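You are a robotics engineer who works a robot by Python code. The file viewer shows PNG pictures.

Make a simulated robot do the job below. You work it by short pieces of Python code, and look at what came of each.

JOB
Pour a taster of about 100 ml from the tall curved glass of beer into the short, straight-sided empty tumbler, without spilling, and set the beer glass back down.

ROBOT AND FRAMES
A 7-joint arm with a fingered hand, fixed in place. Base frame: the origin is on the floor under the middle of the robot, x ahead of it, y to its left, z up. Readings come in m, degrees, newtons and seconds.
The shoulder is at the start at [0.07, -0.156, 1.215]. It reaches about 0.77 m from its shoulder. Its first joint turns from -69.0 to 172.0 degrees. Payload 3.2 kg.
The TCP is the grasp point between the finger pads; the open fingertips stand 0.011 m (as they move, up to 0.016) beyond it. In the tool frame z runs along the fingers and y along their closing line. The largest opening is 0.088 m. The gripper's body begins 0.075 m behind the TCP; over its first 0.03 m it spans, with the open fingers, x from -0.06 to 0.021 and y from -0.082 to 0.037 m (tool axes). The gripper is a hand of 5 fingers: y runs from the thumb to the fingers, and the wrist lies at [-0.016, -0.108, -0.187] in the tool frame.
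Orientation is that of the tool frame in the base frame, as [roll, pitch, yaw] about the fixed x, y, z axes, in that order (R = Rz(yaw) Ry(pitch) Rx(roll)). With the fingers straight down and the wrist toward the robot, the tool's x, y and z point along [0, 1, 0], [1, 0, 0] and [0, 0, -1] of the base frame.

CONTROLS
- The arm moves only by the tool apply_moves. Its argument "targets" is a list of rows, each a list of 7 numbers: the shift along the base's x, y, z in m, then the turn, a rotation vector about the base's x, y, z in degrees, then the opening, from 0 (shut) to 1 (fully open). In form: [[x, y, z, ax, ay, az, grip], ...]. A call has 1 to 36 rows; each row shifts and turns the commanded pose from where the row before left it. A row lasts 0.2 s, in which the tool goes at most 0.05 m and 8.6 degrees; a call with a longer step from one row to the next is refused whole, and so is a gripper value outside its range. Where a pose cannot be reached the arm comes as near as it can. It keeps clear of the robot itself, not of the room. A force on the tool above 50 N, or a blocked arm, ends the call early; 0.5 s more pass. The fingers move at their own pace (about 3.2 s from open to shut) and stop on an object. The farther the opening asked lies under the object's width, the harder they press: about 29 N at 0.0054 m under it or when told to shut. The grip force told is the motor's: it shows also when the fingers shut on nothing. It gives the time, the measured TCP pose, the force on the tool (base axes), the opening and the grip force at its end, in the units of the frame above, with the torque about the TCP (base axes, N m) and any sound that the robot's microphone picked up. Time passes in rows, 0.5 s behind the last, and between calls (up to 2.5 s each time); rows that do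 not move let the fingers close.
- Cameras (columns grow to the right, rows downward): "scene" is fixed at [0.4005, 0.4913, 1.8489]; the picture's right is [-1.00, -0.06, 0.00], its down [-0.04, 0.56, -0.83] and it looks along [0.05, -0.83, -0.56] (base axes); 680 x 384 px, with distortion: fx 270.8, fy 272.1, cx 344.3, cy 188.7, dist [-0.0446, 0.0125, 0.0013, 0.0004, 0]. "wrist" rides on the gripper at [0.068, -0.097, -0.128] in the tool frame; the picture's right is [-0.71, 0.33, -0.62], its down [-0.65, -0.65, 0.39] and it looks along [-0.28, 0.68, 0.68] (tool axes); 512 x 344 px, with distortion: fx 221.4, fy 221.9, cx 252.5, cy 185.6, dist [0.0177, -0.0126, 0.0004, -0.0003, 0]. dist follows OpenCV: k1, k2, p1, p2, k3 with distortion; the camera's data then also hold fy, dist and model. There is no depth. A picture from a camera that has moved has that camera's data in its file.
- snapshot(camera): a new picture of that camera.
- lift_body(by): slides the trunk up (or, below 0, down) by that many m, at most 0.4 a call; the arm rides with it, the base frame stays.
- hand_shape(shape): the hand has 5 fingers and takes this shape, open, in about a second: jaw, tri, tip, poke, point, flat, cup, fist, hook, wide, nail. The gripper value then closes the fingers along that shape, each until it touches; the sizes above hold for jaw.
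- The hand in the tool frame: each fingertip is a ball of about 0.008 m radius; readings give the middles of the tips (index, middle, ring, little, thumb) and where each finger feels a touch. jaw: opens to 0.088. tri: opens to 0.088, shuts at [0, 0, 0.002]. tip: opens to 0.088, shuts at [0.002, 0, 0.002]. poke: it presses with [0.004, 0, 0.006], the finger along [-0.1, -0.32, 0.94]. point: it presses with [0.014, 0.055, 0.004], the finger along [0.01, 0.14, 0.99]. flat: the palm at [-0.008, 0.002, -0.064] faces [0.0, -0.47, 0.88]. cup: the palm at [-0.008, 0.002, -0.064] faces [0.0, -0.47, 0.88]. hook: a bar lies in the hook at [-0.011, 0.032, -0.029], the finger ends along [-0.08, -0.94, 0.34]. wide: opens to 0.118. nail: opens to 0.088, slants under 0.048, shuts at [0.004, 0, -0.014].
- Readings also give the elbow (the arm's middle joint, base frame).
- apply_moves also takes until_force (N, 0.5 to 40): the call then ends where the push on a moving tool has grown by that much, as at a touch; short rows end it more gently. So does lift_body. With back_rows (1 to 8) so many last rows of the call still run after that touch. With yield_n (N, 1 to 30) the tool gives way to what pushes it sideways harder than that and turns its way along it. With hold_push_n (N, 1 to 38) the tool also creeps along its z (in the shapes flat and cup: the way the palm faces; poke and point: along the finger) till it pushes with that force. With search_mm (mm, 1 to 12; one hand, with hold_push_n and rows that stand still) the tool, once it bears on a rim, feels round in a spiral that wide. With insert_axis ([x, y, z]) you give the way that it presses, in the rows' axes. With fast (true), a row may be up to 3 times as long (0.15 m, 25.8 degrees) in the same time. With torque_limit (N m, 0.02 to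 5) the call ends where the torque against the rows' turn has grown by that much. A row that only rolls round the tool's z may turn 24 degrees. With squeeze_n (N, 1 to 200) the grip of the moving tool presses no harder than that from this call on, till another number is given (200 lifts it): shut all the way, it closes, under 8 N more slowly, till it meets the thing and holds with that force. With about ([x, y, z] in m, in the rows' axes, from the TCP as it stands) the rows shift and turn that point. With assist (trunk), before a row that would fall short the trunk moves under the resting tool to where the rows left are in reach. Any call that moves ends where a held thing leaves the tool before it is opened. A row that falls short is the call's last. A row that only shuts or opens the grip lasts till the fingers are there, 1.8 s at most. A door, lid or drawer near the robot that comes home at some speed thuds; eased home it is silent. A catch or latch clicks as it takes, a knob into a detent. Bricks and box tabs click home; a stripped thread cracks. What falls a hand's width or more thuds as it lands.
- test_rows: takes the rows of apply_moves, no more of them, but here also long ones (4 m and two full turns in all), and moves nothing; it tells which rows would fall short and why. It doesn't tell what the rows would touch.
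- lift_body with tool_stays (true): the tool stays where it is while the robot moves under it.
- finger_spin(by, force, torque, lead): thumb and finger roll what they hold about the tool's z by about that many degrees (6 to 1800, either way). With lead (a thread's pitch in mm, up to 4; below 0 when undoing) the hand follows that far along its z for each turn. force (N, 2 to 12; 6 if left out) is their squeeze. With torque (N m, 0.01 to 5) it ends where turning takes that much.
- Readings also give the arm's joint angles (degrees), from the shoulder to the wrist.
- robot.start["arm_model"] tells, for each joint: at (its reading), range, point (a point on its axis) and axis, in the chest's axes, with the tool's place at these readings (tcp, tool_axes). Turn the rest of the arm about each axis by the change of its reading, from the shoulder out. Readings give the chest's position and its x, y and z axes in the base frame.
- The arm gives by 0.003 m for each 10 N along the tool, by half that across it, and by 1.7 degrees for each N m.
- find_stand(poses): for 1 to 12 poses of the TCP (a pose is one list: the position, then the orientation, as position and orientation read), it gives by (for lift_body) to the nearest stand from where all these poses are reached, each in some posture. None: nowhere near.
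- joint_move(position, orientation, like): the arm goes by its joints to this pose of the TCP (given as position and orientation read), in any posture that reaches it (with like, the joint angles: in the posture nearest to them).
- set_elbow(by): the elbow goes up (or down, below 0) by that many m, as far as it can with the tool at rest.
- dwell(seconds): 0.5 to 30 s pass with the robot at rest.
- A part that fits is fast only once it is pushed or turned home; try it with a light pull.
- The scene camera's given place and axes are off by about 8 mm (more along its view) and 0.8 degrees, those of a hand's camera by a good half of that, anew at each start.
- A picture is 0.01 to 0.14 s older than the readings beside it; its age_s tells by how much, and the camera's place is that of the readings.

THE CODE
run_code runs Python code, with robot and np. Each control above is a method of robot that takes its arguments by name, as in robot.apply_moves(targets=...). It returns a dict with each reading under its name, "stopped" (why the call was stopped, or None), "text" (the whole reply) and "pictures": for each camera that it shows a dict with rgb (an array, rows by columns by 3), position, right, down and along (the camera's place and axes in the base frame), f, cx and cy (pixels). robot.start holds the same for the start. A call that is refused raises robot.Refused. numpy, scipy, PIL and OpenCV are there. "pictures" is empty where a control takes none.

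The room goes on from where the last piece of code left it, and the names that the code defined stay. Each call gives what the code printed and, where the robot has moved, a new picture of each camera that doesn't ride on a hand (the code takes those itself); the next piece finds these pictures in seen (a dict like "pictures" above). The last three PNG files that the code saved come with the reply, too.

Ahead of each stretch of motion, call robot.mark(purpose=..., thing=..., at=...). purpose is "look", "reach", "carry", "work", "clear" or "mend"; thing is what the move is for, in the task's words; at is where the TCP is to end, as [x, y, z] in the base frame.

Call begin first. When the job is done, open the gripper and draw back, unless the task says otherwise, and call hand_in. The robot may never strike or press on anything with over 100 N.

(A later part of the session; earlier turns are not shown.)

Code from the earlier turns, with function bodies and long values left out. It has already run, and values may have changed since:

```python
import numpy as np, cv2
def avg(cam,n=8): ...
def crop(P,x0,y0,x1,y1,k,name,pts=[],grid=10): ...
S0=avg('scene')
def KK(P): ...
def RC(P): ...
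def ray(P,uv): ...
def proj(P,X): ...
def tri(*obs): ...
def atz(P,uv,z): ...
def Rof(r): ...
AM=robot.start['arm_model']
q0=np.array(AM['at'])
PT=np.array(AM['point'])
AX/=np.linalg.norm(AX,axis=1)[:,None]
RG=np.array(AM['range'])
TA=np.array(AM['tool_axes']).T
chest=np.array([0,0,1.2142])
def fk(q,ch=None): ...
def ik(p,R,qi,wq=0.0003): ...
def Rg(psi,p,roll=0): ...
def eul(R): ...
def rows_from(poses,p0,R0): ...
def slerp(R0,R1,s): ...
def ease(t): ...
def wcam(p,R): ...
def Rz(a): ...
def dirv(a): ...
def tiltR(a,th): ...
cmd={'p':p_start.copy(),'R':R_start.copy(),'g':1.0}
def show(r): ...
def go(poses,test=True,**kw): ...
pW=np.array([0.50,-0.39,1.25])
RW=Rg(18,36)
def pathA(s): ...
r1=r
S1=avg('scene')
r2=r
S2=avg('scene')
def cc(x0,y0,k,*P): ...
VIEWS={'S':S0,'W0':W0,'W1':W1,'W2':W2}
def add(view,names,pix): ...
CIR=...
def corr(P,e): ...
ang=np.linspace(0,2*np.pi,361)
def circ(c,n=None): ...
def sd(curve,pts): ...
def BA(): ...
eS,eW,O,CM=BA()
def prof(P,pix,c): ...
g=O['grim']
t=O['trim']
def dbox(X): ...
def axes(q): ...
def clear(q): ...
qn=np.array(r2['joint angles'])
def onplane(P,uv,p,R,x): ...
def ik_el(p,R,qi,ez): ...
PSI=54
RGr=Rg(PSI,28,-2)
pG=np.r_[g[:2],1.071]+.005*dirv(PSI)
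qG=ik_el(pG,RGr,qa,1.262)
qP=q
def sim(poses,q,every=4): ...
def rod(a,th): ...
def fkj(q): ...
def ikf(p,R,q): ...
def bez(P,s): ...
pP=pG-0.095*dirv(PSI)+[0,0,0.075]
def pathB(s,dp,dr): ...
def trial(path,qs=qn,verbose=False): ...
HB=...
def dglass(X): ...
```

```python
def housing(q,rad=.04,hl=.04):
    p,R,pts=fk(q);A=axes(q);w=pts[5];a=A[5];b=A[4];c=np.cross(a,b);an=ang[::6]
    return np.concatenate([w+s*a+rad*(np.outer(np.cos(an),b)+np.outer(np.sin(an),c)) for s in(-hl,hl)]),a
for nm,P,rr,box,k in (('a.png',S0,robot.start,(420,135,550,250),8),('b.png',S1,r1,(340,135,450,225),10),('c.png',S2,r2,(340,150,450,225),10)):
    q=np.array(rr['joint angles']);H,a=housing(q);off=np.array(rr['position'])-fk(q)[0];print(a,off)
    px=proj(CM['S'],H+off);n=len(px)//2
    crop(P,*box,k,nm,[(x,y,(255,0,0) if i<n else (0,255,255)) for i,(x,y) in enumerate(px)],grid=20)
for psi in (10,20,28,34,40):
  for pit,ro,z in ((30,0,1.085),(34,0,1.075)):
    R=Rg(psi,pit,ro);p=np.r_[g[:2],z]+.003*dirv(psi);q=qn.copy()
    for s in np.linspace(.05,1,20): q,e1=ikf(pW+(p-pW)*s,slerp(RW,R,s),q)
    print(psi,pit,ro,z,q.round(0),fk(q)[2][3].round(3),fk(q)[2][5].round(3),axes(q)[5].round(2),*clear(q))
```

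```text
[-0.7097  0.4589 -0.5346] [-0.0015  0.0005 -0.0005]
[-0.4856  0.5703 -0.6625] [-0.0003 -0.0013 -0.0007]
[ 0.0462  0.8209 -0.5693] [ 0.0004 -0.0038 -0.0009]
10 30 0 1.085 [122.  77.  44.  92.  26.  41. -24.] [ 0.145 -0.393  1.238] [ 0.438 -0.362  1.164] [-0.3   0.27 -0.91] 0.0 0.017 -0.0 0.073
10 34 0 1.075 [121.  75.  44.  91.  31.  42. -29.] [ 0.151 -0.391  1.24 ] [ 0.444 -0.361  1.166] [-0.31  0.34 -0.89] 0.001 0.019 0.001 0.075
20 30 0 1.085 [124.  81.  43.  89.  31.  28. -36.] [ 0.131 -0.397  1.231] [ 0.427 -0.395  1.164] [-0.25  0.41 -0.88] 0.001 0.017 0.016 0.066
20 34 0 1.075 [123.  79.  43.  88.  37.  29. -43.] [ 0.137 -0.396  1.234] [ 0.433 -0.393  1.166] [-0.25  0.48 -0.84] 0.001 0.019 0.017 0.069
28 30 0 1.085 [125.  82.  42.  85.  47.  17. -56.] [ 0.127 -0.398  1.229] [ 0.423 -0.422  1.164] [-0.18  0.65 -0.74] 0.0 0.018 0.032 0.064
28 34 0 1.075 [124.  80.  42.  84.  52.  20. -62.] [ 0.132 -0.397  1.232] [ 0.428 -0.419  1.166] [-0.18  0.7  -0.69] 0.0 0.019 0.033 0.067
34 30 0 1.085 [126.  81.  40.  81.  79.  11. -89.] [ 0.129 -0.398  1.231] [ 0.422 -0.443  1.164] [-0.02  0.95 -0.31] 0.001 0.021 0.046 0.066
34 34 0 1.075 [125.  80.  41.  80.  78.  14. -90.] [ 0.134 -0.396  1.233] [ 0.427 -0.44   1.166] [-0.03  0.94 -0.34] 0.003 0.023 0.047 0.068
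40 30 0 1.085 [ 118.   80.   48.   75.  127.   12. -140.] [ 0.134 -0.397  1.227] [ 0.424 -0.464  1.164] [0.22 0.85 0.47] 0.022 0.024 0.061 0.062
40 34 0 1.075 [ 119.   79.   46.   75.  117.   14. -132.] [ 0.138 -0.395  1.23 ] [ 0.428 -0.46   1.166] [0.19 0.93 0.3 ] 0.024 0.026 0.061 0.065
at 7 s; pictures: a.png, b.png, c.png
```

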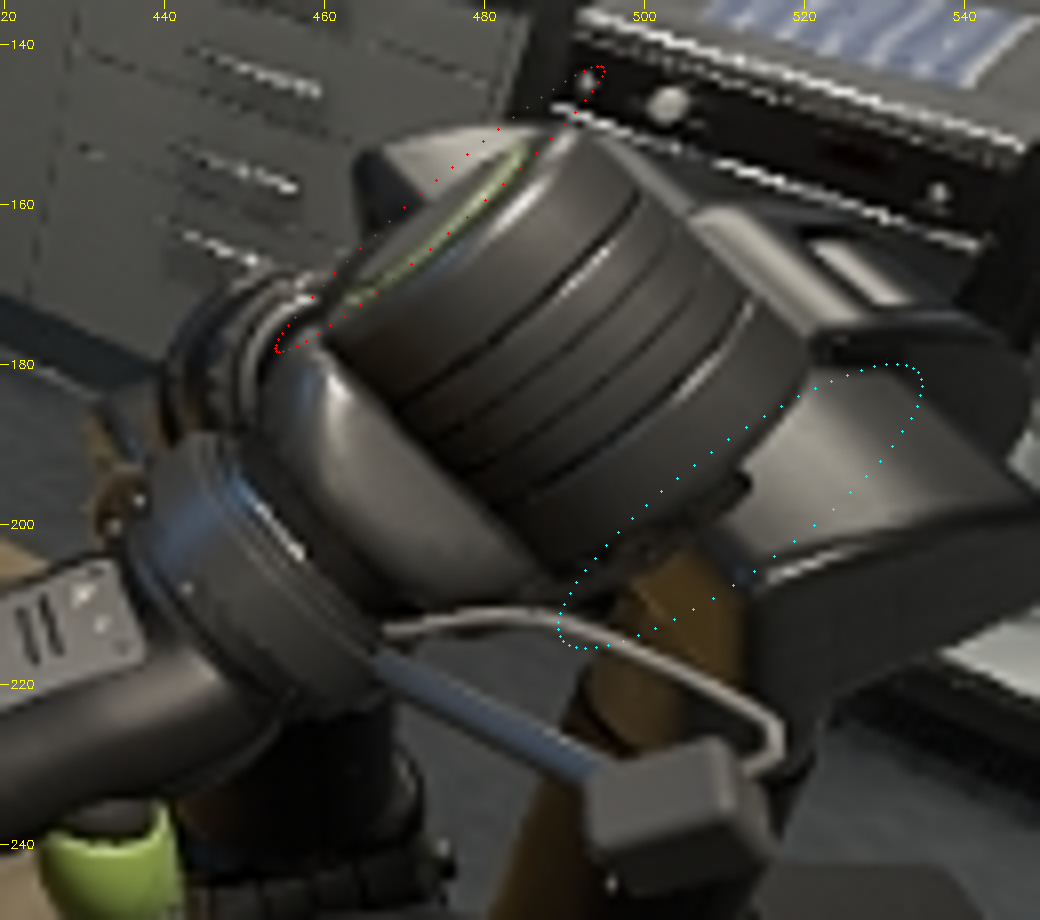

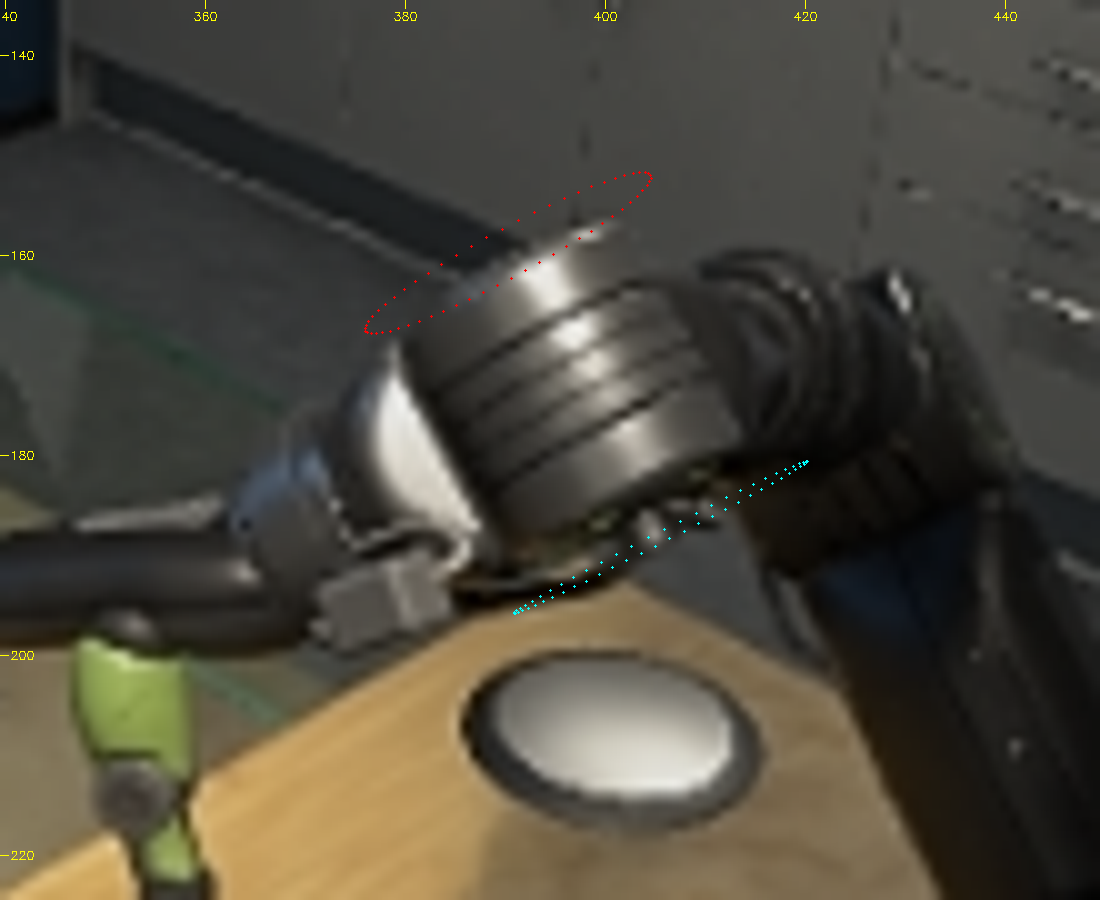

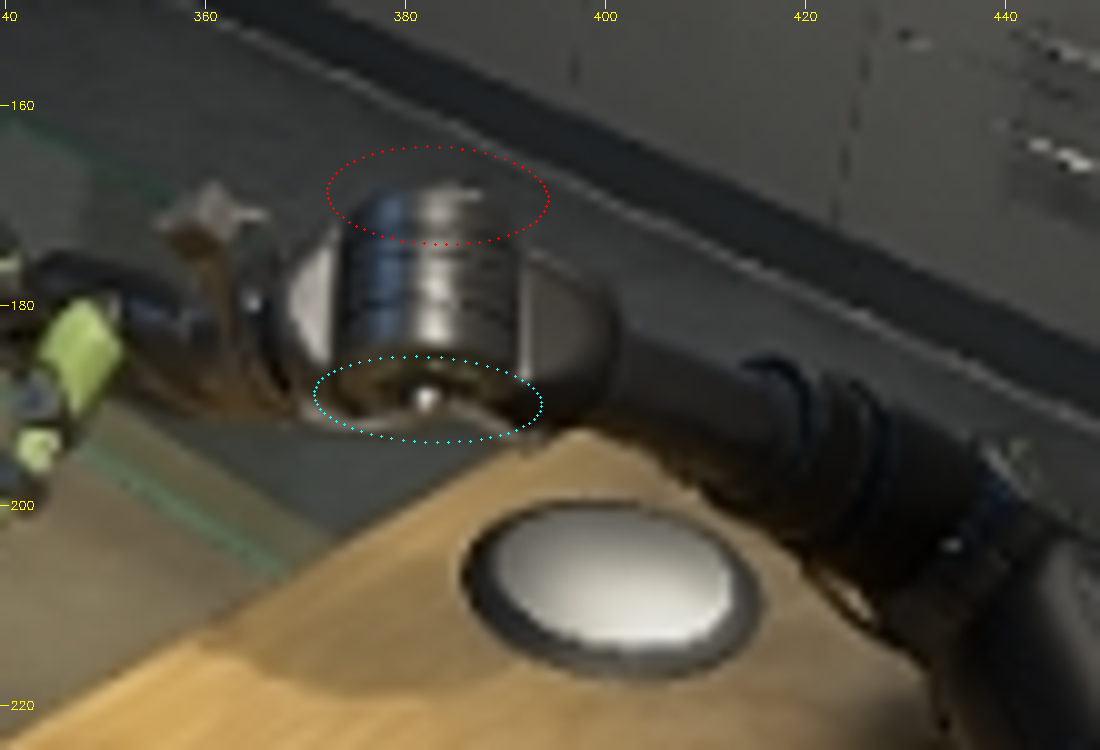

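```python
def clear(q):
    p,R,pts=fk(q);w=pts[5];e=pts[3];H,a=housing(q,.035,.033);H=np.r_[H,[w+a*.048]]
    F=np.linspace(w,e,30)
    hand=np.array([[-.061 if s>.09 else -.05,-.108+.6*s,-.187+.8*s] for s in np.linspace(.05,.2,8)])@R.T+p
    return float(round(dbox(H).min(),3)),float(round(dbox(F).min()-.035,3)),float(round(dbox(hand).min(),3)),float(round(dbox(e)[0]-.055,3))
PSI=39;RGr=Rg(PSI,30,-1);pG=np.r_[g[:2],1.076]+.005*dirv(PSI)
pP=pG-0.085*dirv(PSI)+[0,0,0.07]
def pathB(s): return bez([pW,[.52,-.47,1.22],pP],s),slerp(RW,RGr,s),1.0
print(*trial(pathB,verbose=True))
print(proj(wcam(pP,RGr),[g[:3],O['foam'][:3]]),proj(wcam(pG,RGr),[g[:3],O['foam'][:3]]))
qG=trial(pathB)[3]
print('lift');pL=pG+[0,0,.26]
q=sim([(pG+(pL-pG)*s,RGr,0) for s in np.linspace(0,1,13)[1:]],qG,2)
print('carry');pC=np.array([.75,.03,1.33]);RCa=Rg(42,30,-1)
q=sim([(pL+(pC-pL)*s,slerp(RGr,RCa,s),0) for s in np.linspace(0,1,25)[1:]],q,4)
print('pour');a=42+75;P=[]
for th in np.linspace(0,85,18)[1:]:
    Rt=tiltR(a,th);lip=t[:3]+[0,0,0.02+.145*max(0,1-th/62)]-dirv(a)*(0.01+0.02*max(0,1-th/62))
    P.append((lip-Rt@(dirv(a)*.038+[0,0,.079]),Rt@RCa,0))
q=sim(P,q,3)
```

```text
0.04 [ 0.502 -0.397  1.247] [144. 103.  67. 118.  56.  72. -76.] [ 0.062 -0.404  1.184] 0.186 0.039 0.108 0.019 glass 0.098 hand 0.107
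0.08 [ 0.503 -0.403  1.245] [144. 103.  67. 117.  56.  70. -78.] [ 0.06  -0.403  1.182] 0.183 0.037 0.107 0.017 glass 0.096 hand 0.107
0.12 [ 0.505 -0.409  1.242] [144. 104.  66. 115.  57.  68. -80.] [ 0.058 -0.403  1.18 ] 0.18 0.035 0.106 0.015 glass 0.093 hand 0.107
0.17 [ 0.507 -0.415  1.239] [144. 105.  66. 114.  58.  66. -82.] [ 0.057 -0.402  1.178] 0.176 0.033 0.106 0.013 glass 0.091 hand 0.107
0.21 [ 0.509 -0.421  1.236] [144. 105.  66. 113.  59.  64. -84.] [ 0.056 -0.402  1.176] 0.173 0.031 0.106 0.011 glass 0.088 hand 0.108
0.25 [ 0.511 -0.426  1.232] [143. 105.  65. 111.  60.  63. -86.] [ 0.055 -0.402  1.174] 0.169 0.029 0.106 0.009 glass 0.085 hand 0.109
0.29 [ 0.513 -0.431  1.229] [143. 106.  65. 110.  61.  61. -88.] [ 0.054 -0.402  1.173] 0.166 0.028 0.106 0.008 glass 0.082 hand 0.105
0.33 [ 0.515 -0.437  1.225] [143. 106.  64. 108.  62.  59. -90.] [ 0.054 -0.401  1.172] 0.162 0.027 0.105 0.007 glass 0.079 hand 0.102
0.38 [ 0.518 -0.441  1.221] [143. 106.  64. 107.  64.  57. -92.] [ 0.053 -0.401  1.172] 0.158 0.027 0.105 0.007 glass 0.076 hand 0.098
0.42 [ 0.52  -0.446  1.217] [143. 106.  63. 105.  65.  56. -94.] [ 0.053 -0.401  1.171] 0.154 0.026 0.104 0.006 glass 0.074 hand 0.095
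0.46 [ 0.522 -0.451  1.213] [143. 106.  63. 104.  67.  54. -96.] [ 0.053 -0.401  1.171] 0.15 0.026 0.103 0.006 glass 0.071 hand 0.092
0.5 [ 0.525 -0.455  1.209] [143. 106.  62. 102.  69.  52. -98.] [ 0.054 -0.401  1.171] 0.146 0.026 0.102 0.006 glass 0.068 hand 0.089
0.54 [ 0.527 -0.459  1.205] [ 143.  106.   61.  101.   70.   50. -101.] [ 0.054 -0.401  1.171] 0.141 0.026 0.101 0.006 glass 0.065 hand 0.086
0.58 [ 0.53  -0.463  1.2  ] [ 143.  106.   60.   99.   72.   49. -103.] [ 0.055 -0.401  1.172] 0.137 0.027 0.099 0.007 glass 0.062 hand 0.083
0.62 [ 0.532 -0.466  1.195] [ 143.  105.   59.   97.   74.   47. -105.] [ 0.056 -0.402  1.172] 0.133 0.027 0.097 0.007 glass 0.059 hand 0.081
0.67 [ 0.535 -0.47   1.19 ] [ 143.  105.   58.   96.   77.   45. -108.] [ 0.057 -0.402  1.173] 0.128 0.028 0.096 0.008 glass 0.057 hand 0.079
0.71 [ 0.538 -0.473  1.185] [ 143.  104.   57.   94.   79.   44. -111.] [ 0.058 -0.402  1.174] 0.124 0.029 0.094 0.009 glass 0.055 hand 0.077
0.75 [ 0.54  -0.476  1.18 ] [ 143.  104.   56.   92.   82.   42. -113.] [ 0.06  -0.402  1.176] 0.117 0.031 0.092 0.011 glass 0.053 hand 0.075
0.79 [ 0.543 -0.479  1.175] [ 143.  103.   55.   90.   85.   40. -116.] [ 0.062 -0.403  1.177] 0.109 0.032 0.09 0.012 glass 0.048 hand 0.074
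0.83 [ 0.546 -0.481  1.169] [ 143.  103.   53.   89.   88.   39. -119.] [ 0.064 -0.403  1.179] 0.102 0.034 0.089 0.014 glass 0.043 hand 0.074
0.88 [ 0.549 -0.483  1.164] [ 143.  102.   51.   87.   91.   37. -123.] [ 0.066 -0.403  1.181] 0.095 0.036 0.089 0.016 glass 0.039 hand 0.073
0.92 [ 0.552 -0.486  1.158] [ 143.  101.   50.   85.   95.   36. -126.] [ 0.069 -0.404  1.183] 0.088 0.038 0.089 0.018 glass 0.035 hand 0.073
0.96 [ 0.555 -0.488  1.152] [ 143.  100.   48.   83.  100.   34. -130.] [ 0.072 -0.404  1.186] 0.081 0.041 0.087 0.021 glass 0.031 hand 0.074
1.0 [ 0.559 -0.489  1.146] [ 144.   99.   45.   81.  105.   33. -135.] [ 0.076 -0.404  1.189] 0.074 0.044 0.085 0.024 glass 0.027 hand 0.075
[ 144.   99.   45.   81.  105.   33. -135.] 4.9 [0.074 0.026 0.085 0.006] [ 124.   78.   38.   76.  133.    8. -144.] [ 0.138 -0.395  1.233] 0.017 0.016 0.064 0.068
[[169.9781 214.1702]
 [201.3026 257.1505]] [[217.6069 133.7642]
 [252.8451 216.1148]]
lift
1 [ 0.625 -0.436  1.119] [ 141.   77.   26.   78.  122.   12. -131.] step 7.1 0.0 0.0 [ 0.13 -0.4   1.25] [ 0.42 -0.46  1.2 ] 0.056 0.057 0.074 0.085
3 [ 0.625 -0.436  1.163] [ 150.   76.   23.   77.  117.   18. -125.] step 3.8 0.0 0.0 [ 0.13 -0.39  1.26] [ 0.42 -0.46  1.24] 0.097 0.097 0.104 0.097
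5 [ 0.625 -0.436  1.206] [ 154.   74.   23.   76.  117.   24. -123.] step 2.8 0.0 0.0 [ 0.13 -0.39  1.27] [ 0.42 -0.46  1.28] 0.139 0.13 0.135 0.11
7 [ 0.625 -0.436  1.249] [ 156.   71.   26.   72.  119.   29. -123.] step 2.6 0.0 0.0 [ 0.13 -0.39  1.29] [ 0.42 -0.46  1.33] 0.181 0.145 0.169 0.125
9 [ 0.625 -0.436  1.293] [ 156.   67.   29.   67.  122.   34. -124.] step 2.8 0.0 0.0 [ 0.14 -0.38  1.31] [ 0.42 -0.46  1.37] 0.223 0.161 0.207 0.141
11 [ 0.625 -0.436  1.336] [ 154.   62.   33.   60.  126.   40. -126.] step 4.0 0.0 0.0 [ 0.15 -0.37  1.32] [ 0.42 -0.46  1.41] 0.265 0.178 0.244 0.158
carry
3 [ 0.646 -0.358  1.335] [ 158.   55.   26.   72.  119.   33. -109.] step 4.3 0.0 0.0 [ 0.15 -0.35  1.35] [ 0.45 -0.38  1.41] 0.267 0.201 0.224 0.181
7 [ 0.666 -0.28   1.334] [158.  44.  23.  77. 116.  27. -92.] step 4.0 0.0 0.0 [ 0.16 -0.32  1.38] [ 0.47 -0.31  1.41] 0.259 0.232 0.204 0.212
11 [ 0.687 -0.203  1.333] [155.  31.  22.  77. 114.  24. -78.] step 3.3 0.0 0.0 [ 0.19 -0.27  1.4 ] [ 0.49 -0.23  1.41] 0.254 0.256 0.19 0.236
15 [ 0.708 -0.125  1.332] [150.  18.  24.  72. 115.  24. -68.] step 3.0 0.0 0.0 [ 0.21 -0.22  1.41] [ 0.51 -0.15  1.41] 0.252 0.264 0.183 0.244
19 [ 0.729 -0.048  1.331] [143.   7.  27.  61. 117.  28. -64.] step 3.6 0.0 0.0 [ 0.24 -0.17  1.4 ] [ 0.53 -0.08  1.41] 0.25 0.251 0.182 0.231
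23 [0.75 0.03 1.33] [130.  -6.  33.  37. 121.  36. -68.] step 8.0 0.0 0.0 [ 0.27 -0.12  1.35] [ 0.55 -0.    1.41] 0.25 0.209 0.181 0.189
pour
2 [0.763 0.026 1.314] [130. -10.  22.  40. 111.  30. -62.] step 4.7 0.0 0.0 [ 0.27 -0.1   1.35] [0.56 0.01 1.37] 0.217 0.204 0.173 0.184
5 [0.768 0.017 1.296] [132. -17.   7.  48.  95.  23. -43.] step 7.3 0.0 0.0 [ 0.26 -0.08  1.35] [0.55 0.01 1.33] 0.175 0.187 0.165 0.186
8 [0.77  0.012 1.281] [130. -23.  -2.  53.  71.  25. -21.] step 9.9 0.0 0.0 [ 0.26 -0.06  1.34] [0.55 0.01 1.29] 0.135 0.148 0.161 0.177
11 [0.77  0.012 1.269] [127. -23.  -1.  56.  50.  34. -14.] step 5.7 0.0 0.0 [ 0.27 -0.06  1.33] [0.55 0.01 1.25] 0.097 0.109 0.142 0.167
14 [0.769 0.014 1.287] [126. -23.  -2.  55.  39.  40. -17.] step 3.4 0.0 0.0 [ 0.27 -0.06  1.33] [0.56 0.01 1.25] 0.093 0.103 0.149 0.163
16 [0.768 0.018 1.302] [126. -23.  -3.  55.  32.  43. -19.] step 3.3 0.0 0.0 [ 0.27 -0.06  1.33] [0.56 0.   1.25] 0.095 0.102 0.158 0.162
at 7 s; pictures: none, as the robot has not moved
```

```python
PSI=38;RGr=Rg(PSI,31,-1);pG=np.r_[g[:2],1.076]+.005*dirv(PSI)
pP=pG-0.078*dirv(PSI)+[0,0,0.07]
def pathB(s): return bez([pW,[.545,-.42,1.265],[.56,-.485,1.22],pP],s),Rg(18+(PSI-18)*s,36-5*s+3*np.sin(np.pi*s),-s),1.0
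print(*trial(pathB,verbose=True))
```

```text
0.04 [ 0.505 -0.394  1.252] [144. 101.  67. 117.  56.  72. -75.] [ 0.066 -0.404  1.191] 0.191 0.046 0.112 0.026 glass 0.099 hand 0.111
0.08 [ 0.511 -0.398  1.253] [144. 100.  66. 115.  57.  71. -77.] [ 0.069 -0.405  1.194] 0.193 0.049 0.115 0.029 glass 0.097 hand 0.115
0.12 [ 0.516 -0.403  1.253] [144.  99.  66. 113.  58.  70. -78.] [ 0.071 -0.405  1.196] 0.194 0.051 0.118 0.031 glass 0.095 hand 0.119
0.17 [ 0.52  -0.407  1.253] [144.  99.  66. 111.  59.  68. -80.] [ 0.072 -0.405  1.198] 0.194 0.053 0.121 0.033 glass 0.093 hand 0.122
0.21 [ 0.524 -0.412  1.252] [144.  98.  65. 109.  60.  67. -82.] [ 0.074 -0.405  1.2  ] 0.194 0.055 0.124 0.035 glass 0.091 hand 0.125
0.25 [ 0.528 -0.417  1.25 ] [144.  98.  65. 107.  62.  65. -84.] [ 0.075 -0.405  1.202] 0.193 0.057 0.127 0.037 glass 0.088 hand 0.127
0.29 [ 0.532 -0.423  1.249] [143.  97.  65. 105.  63.  63. -86.] [ 0.076 -0.405  1.203] 0.192 0.058 0.129 0.038 glass 0.086 hand 0.125
0.33 [ 0.536 -0.428  1.246] [143.  97.  64. 103.  64.  62. -88.] [ 0.077 -0.405  1.204] 0.19 0.059 0.131 0.039 glass 0.083 hand 0.123
0.38 [ 0.539 -0.433  1.243] [143.  97.  64. 102.  65.  60. -90.] [ 0.078 -0.405  1.204] 0.187 0.059 0.132 0.039 glass 0.08 hand 0.121
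0.42 [ 0.542 -0.438  1.24 ] [143.  96.  63. 100.  67.  58. -92.] [ 0.078 -0.405  1.205] 0.184 0.06 0.132 0.04 glass 0.077 hand 0.119
0.46 [ 0.545 -0.444  1.236] [142.  96.  63.  98.  68.  57. -94.] [ 0.079 -0.405  1.205] 0.18 0.06 0.132 0.04 glass 0.072 hand 0.116
0.5 [ 0.547 -0.449  1.231] [142.  96.  62.  97.  70.  55. -96.] [ 0.079 -0.405  1.205] 0.176 0.06 0.132 0.04 glass 0.068 hand 0.114
0.54 [ 0.55  -0.453  1.226] [142.  96.  62.  95.  71.  53. -98.] [ 0.079 -0.405  1.204] 0.171 0.059 0.13 0.039 glass 0.064 hand 0.111
0.58 [ 0.552 -0.458  1.221] [ 141.   96.   61.   94.   73.   51. -100.] [ 0.079 -0.405  1.204] 0.166 0.059 0.129 0.039 glass 0.06 hand 0.108
0.62 [ 0.554 -0.463  1.215] [ 141.   96.   60.   92.   75.   49. -103.] [ 0.079 -0.405  1.203] 0.16 0.058 0.126 0.038 glass 0.055 hand 0.105
0.67 [ 0.555 -0.467  1.209] [ 141.   96.   59.   91.   77.   47. -105.] [ 0.079 -0.405  1.203] 0.153 0.058 0.123 0.038 glass 0.051 hand 0.101
0.71 [ 0.557 -0.47   1.203] [ 140.   97.   58.   90.   79.   45. -108.] [ 0.078 -0.405  1.202] 0.147 0.057 0.12 0.037 glass 0.048 hand 0.098
0.75 [ 0.558 -0.474  1.196] [ 140.   97.   58.   88.   82.   43. -110.] [ 0.078 -0.405  1.201] 0.14 0.056 0.115 0.036 glass 0.045 hand 0.094
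0.79 [ 0.56  -0.477  1.188] [ 139.   97.   57.   87.   84.   41. -113.] [ 0.078 -0.405  1.2  ] 0.132 0.055 0.111 0.035 glass 0.042 hand 0.091
0.83 [ 0.561 -0.479  1.18 ] [ 139.   97.   55.   86.   87.   39. -116.] [ 0.078 -0.405  1.199] 0.123 0.054 0.106 0.034 glass 0.041 hand 0.087
0.88 [ 0.561 -0.481  1.172] [ 139.   97.   54.   85.   90.   37. -119.] [ 0.077 -0.405  1.198] 0.113 0.053 0.102 0.033 glass 0.04 hand 0.084
0.92 [ 0.562 -0.483  1.164] [ 138.   97.   53.   84.   93.   35. -122.] [ 0.077 -0.405  1.197] 0.101 0.052 0.098 0.032 glass 0.033 hand 0.081
0.96 [ 0.563 -0.484  1.155] [ 138.   97.   51.   83.   97.   33. -126.] [ 0.077 -0.405  1.196] 0.09 0.051 0.093 0.031 glass 0.026 hand 0.078
1.0 [ 0.563 -0.484  1.146] [ 138.   97.   50.   82.  101.   32. -129.] [ 0.077 -0.405  1.195] 0.078 0.05 0.085 0.03 glass 0.021 hand 0.075
[ 138.   97.   50.   82.  101.   32. -129.] 4.0 [0.078 0.046 0.085 0.026] [ 124.   79.   39.   77.  115.    8. -126.] [ 0.136 -0.396  1.233] 0.021 0.018 0.061 0.068
at 7 s; pictures: none, as the robot has not moved
```

```python
robot.mark(purpose='reach',thing='tall curved glass of beer',at=pG.tolist())
N=11
r=go([pathB(ease(i/N)) for i in range(1,N+1)]+[pathB(1)]*3)
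r3=r;W3=avg('wrist');S3=avg('scene')
GZ=np.array([.905,.915,.93,.95,.99,1.02,1.055,1.088,1.115,1.14,1.1547]);GR=np.array([.038,.036,.024,.0225,.025,.028,.033,.039,.041,.040,.039])
C3=corr(W3,eW)
crop(W3,0,0,512,344,3,'w.png',np.r_[proj(C3,circ(g)[::10]),proj(C3,circ(O['foam'])[::10])],grid=50);crop(S3,270,150,470,290,6,'b.png',grid=20);
```

```text
time_s: 9.8
position: [0.5647, -0.4852, 1.1453]
orientation: [177.5, -58.8, 40.2]
force: [-0.5, 0.0, 0.6]
mean force: [0.13, 0.34, 0.03]
wrist_torque: [-0.02, 0.03, 0.02]
finger_gap: 0.1177
gripper_force: 0.1
shape: wide
fingertips: [[0.0093, 0.0644, -0.0109], [-0.0098, 0.0668, -0.0061], [-0.0284, 0.0654, -0.011], [-0.0484, 0.0599, -0.0313], [0.0007, -0.0675, -0.0036]]
joint angles: [138.0, 97.0, 49.7, 82.2, 100.8, 31.6, -129.5]
elbow: [0.0777, -0.4039, 1.1949]
joints allow a turn about the tool's z of: [80.0, -10.0]
trunk travel left (down, up): [-0.84, 0.0]
chest position: [-0.0002, -0.003, 1.2144]
chest axes: [[1.0, 0.0, -0.0003], [0.0, 1.0, 0.0022], [0.0003, -0.0022, 1.0]]
stopped: None
at 10 s; pictures: scene, w.png, b.png
```

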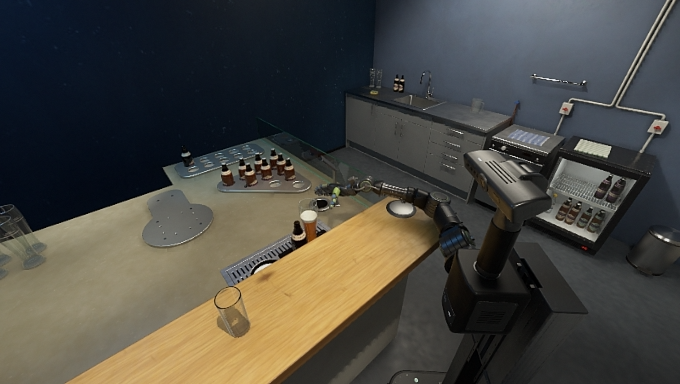

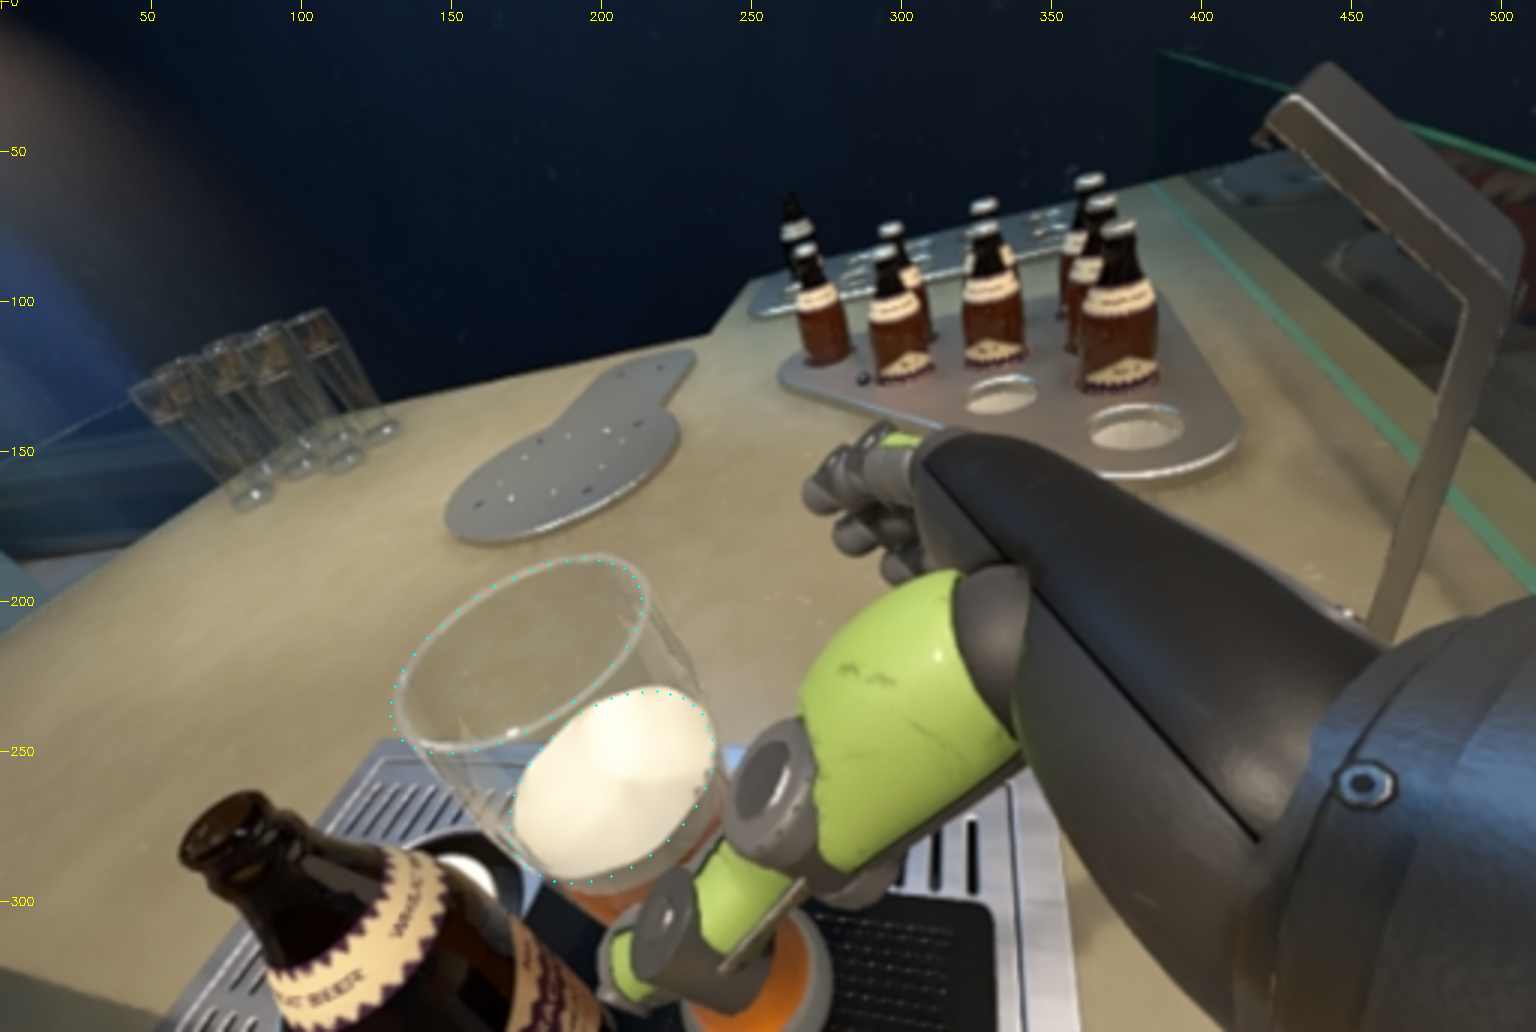

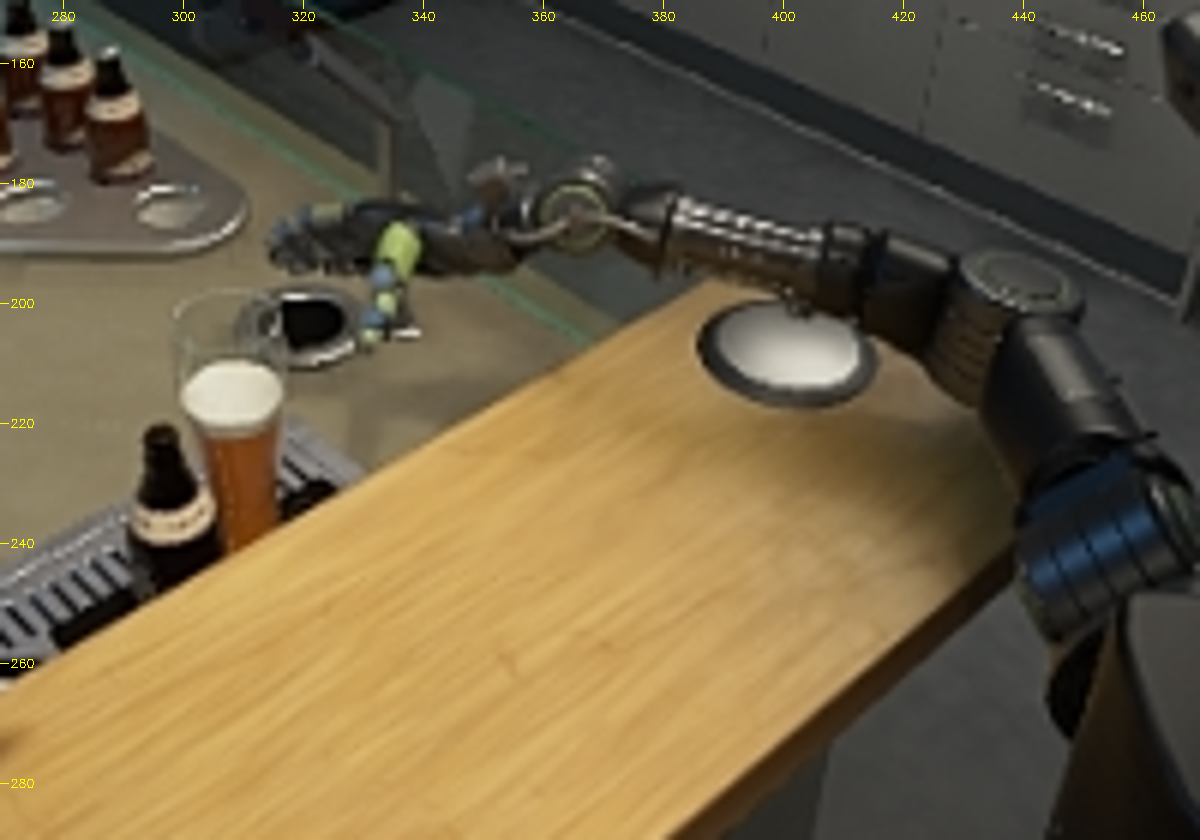

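```python
VIEWS['W3']=W3
add('W3',['h1','h2','h3','h4','h5','h6','cor','bot'],cc(0,0,3,(620,374),(660,367),(540,440),(638,423),(478,504),(588,490),(711,334),(222,828)))
CIR['grim'].append(('W3',cc(0,0,3,(396,712),(412,662),(460,612),(530,570),(595,557),(635,572),(646,605),(620,657),(570,702),(513,733),(450,749),(410,740))))
CIR['foam'].append(('W3',cc(0,0,3,(512,810),(527,765),(580,713),(650,686),(695,700),(714,750),(695,805),(640,860),(575,879),(528,852))))
eS,eW,O,CM=BA();g=O['grim'];t=O['trim']
```

```text
rms 0.5545083202330694 3.798484950867535 S [-0.0024 -0.0017 -0.0103] [0.5929 0.1076 0.1377] W [0.0038 0.0006 0.0005] [ 0.2864 -0.3181  0.1855]
h1 [ 1.6127 -0.7388  0.9125]
h2 [ 1.5577 -0.7949  0.9112]
h3 [ 1.4914 -0.5496  0.9121]
h4 [ 1.3669 -0.6744  0.912 ]
h5 [ 1.3658 -0.4255  0.9132]
h6 [ 1.2418 -0.5504  0.9123]
cor [ 1.6522 -0.9432  0.8947]
tr [ 1.0056 -0.2612  0.8988]
tri [ 0.9768 -0.2616  0.9002]
slot [ 0.9323 -0.2424  0.8978]
knotB [ 0.7016 -0.0754  1.1159]
knot [ 0.6193 -0.0157  1.1113]
bot [ 0.6509 -0.3357  1.1321]
trim [0.7273 0.0992 1.2514 0.0315] [0.0029 0.0021 0.0028 0.0003]
grim [ 0.6221 -0.4402  1.1541  0.0385] [0.0018 0.0017 0.0023 0.0003]
foam [ 0.622  -0.4403  1.0879  0.0379] [0.0019 0.0017 0.0023 0.0003]
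at 10 s; pictures: none, as the robot has not moved
```

```python
off=np.array(r3['position'])-cmd['p'];print(off)
pG=np.r_[g[:2],1.075]+.005*dirv(PSI)-off
p_=cmd['p'].copy();N=10
r=go([(p_+(pG-p_)*i/N,RGr,1.0) for i in range(1,N+1)],until_force=5)
r4=r;W4=avg('wrist');S4=avg('scene');C4=corr(W4,eW)
crop(W4,0,0,512,344,3,'w.png',np.r_[proj(C4,circ(g)[::10]),proj(C4,circ(O['foam'])[::10])],grid=50);crop(S4,270,160,430,270,8,'b.png',grid=20);
print(clear(np.array(r['joint angles'])))
```

```text
[ 0.0014 -0.0014 -0.0007]
time_s: 15.2
position: [0.6263, -0.4377, 1.0761]
orientation: [177.5, -58.8, 40.2]
force: [-0.6, 0.9, 0.3]
wrist_torque: [-0.02, 0.02, 0.03]
finger_gap: 0.1177
gripper_force: 0.1
shape: wide
fingertips: [[0.0093, 0.0644, -0.0109], [-0.0098, 0.0668, -0.0061], [-0.0284, 0.0654, -0.011], [-0.0484, 0.0599, -0.0313], [0.0007, -0.0675, -0.0036]]
joint angles: [124.1, 78.9, 39.3, 77.3, 113.3, 8.6, -125.0]
elbow: [0.1376, -0.3968, 1.2317]
joints allow a turn about the tool's z of: [80.0, 0.0]
trunk travel left (down, up): [-0.84, 0.0]
chest position: [0.0001, -0.0029, 1.2144]
chest axes: [[1.0, 0.0, -0.0005], [0.0, 1.0, 0.0021], [0.0005, -0.0021, 1.0]]
stopped: None
(0.022, 0.02, 0.062, 0.068)
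at 15 s; pictures: scene, w.png, b.png
```

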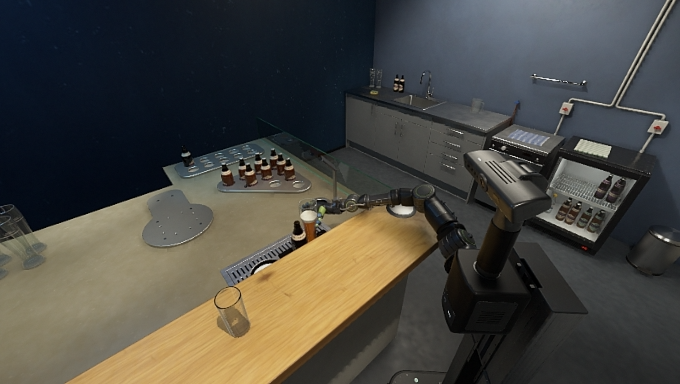

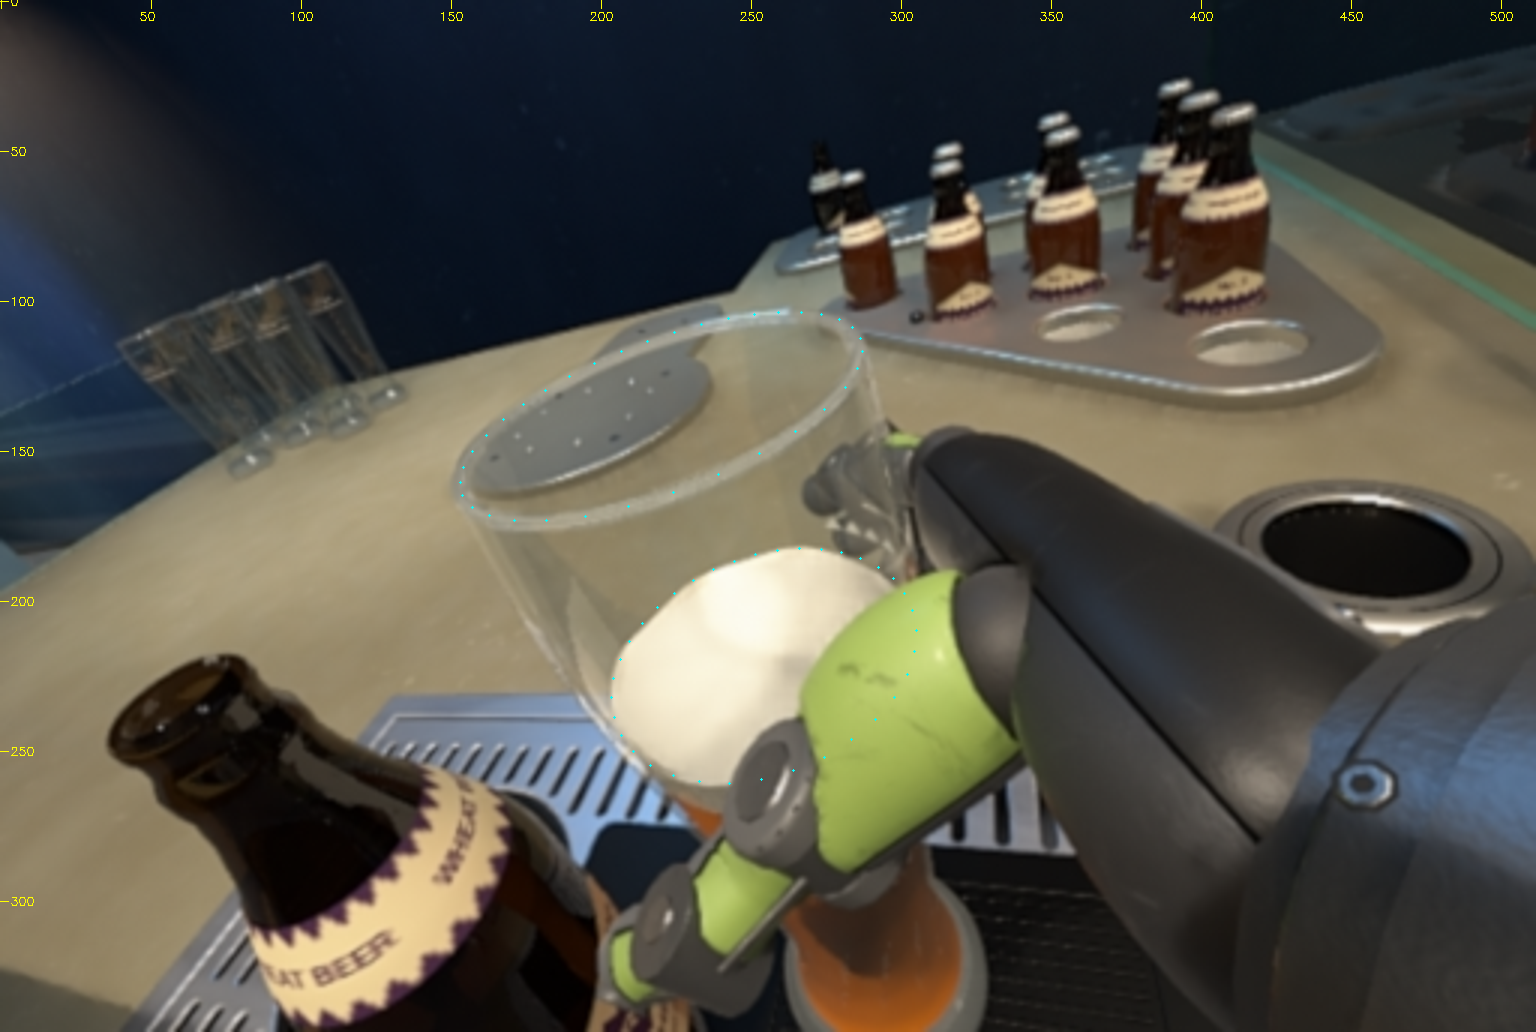

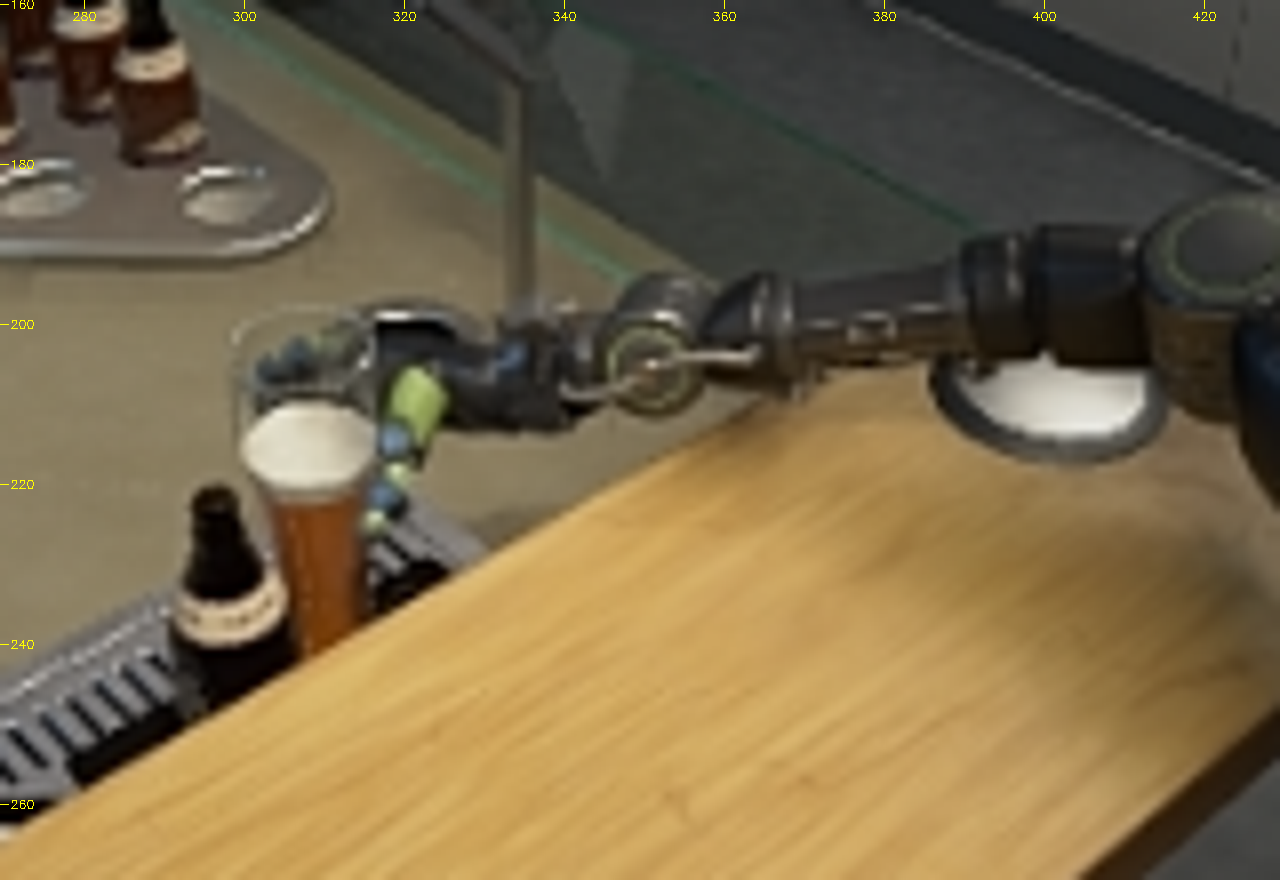

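```python
r=go([(cmd['p'],cmd['R'],0.0)]*5,test=False,squeeze_n=30)
r5=r;W5=avg('wrist');S5=avg('scene');C5=corr(W5,eW)
crop(W5,0,0,512,344,3,'w.png',np.r_[proj(C5,circ(g)[::10]),proj(C5,circ(O['foam'])[::10]),proj(C5,circ([g[0],g[1],.907,.038])[::10])],grid=50);crop(S5,270,160,430,270,8,'b.png',grid=20);
```

```text
time_s: 18.6
position: [0.6259, -0.4365, 1.0765]
orientation: [178.7, -59.2, 39.3]
force: [-1.1, -0.4, 0.2]
mean force: [0.06, -0.52, 0.15]
wrist_torque: [0.2, 0.02, -0.04]
finger_gap: 0.0729
gripper_force: 29.0
shape: wide
fingertips: [[0.0079, 0.0473, -0.0025], [-0.0085, 0.041, 0.0026], [-0.0282, 0.0388, 0.0012], [-0.0453, 0.0382, -0.017], [-0.0009, -0.0423, 0.0038]]
touch: [[0.0119, 0.0365, -0.033], [-0.009, 0.0361, 0.0038], [-0.0262, 0.033, 0.0012], -, [0.0003, -0.038, -0.0042]]
joint angles: [124.0, 79.1, 39.5, 77.5, 113.7, 8.8, -125.0]
elbow: [0.1376, -0.3968, 1.2317]
joints allow a turn about the tool's z of: [80.0, 0.0]
trunk travel left (down, up): [-0.84, 0.0]
chest position: [0.0001, -0.0031, 1.2144]
chest axes: [[1.0, 0.0, -0.0005], [0.0, 1.0, 0.0022], [0.0005, -0.0022, 1.0]]
stopped: None
at 19 s; pictures: scene, w.png, b.png
```

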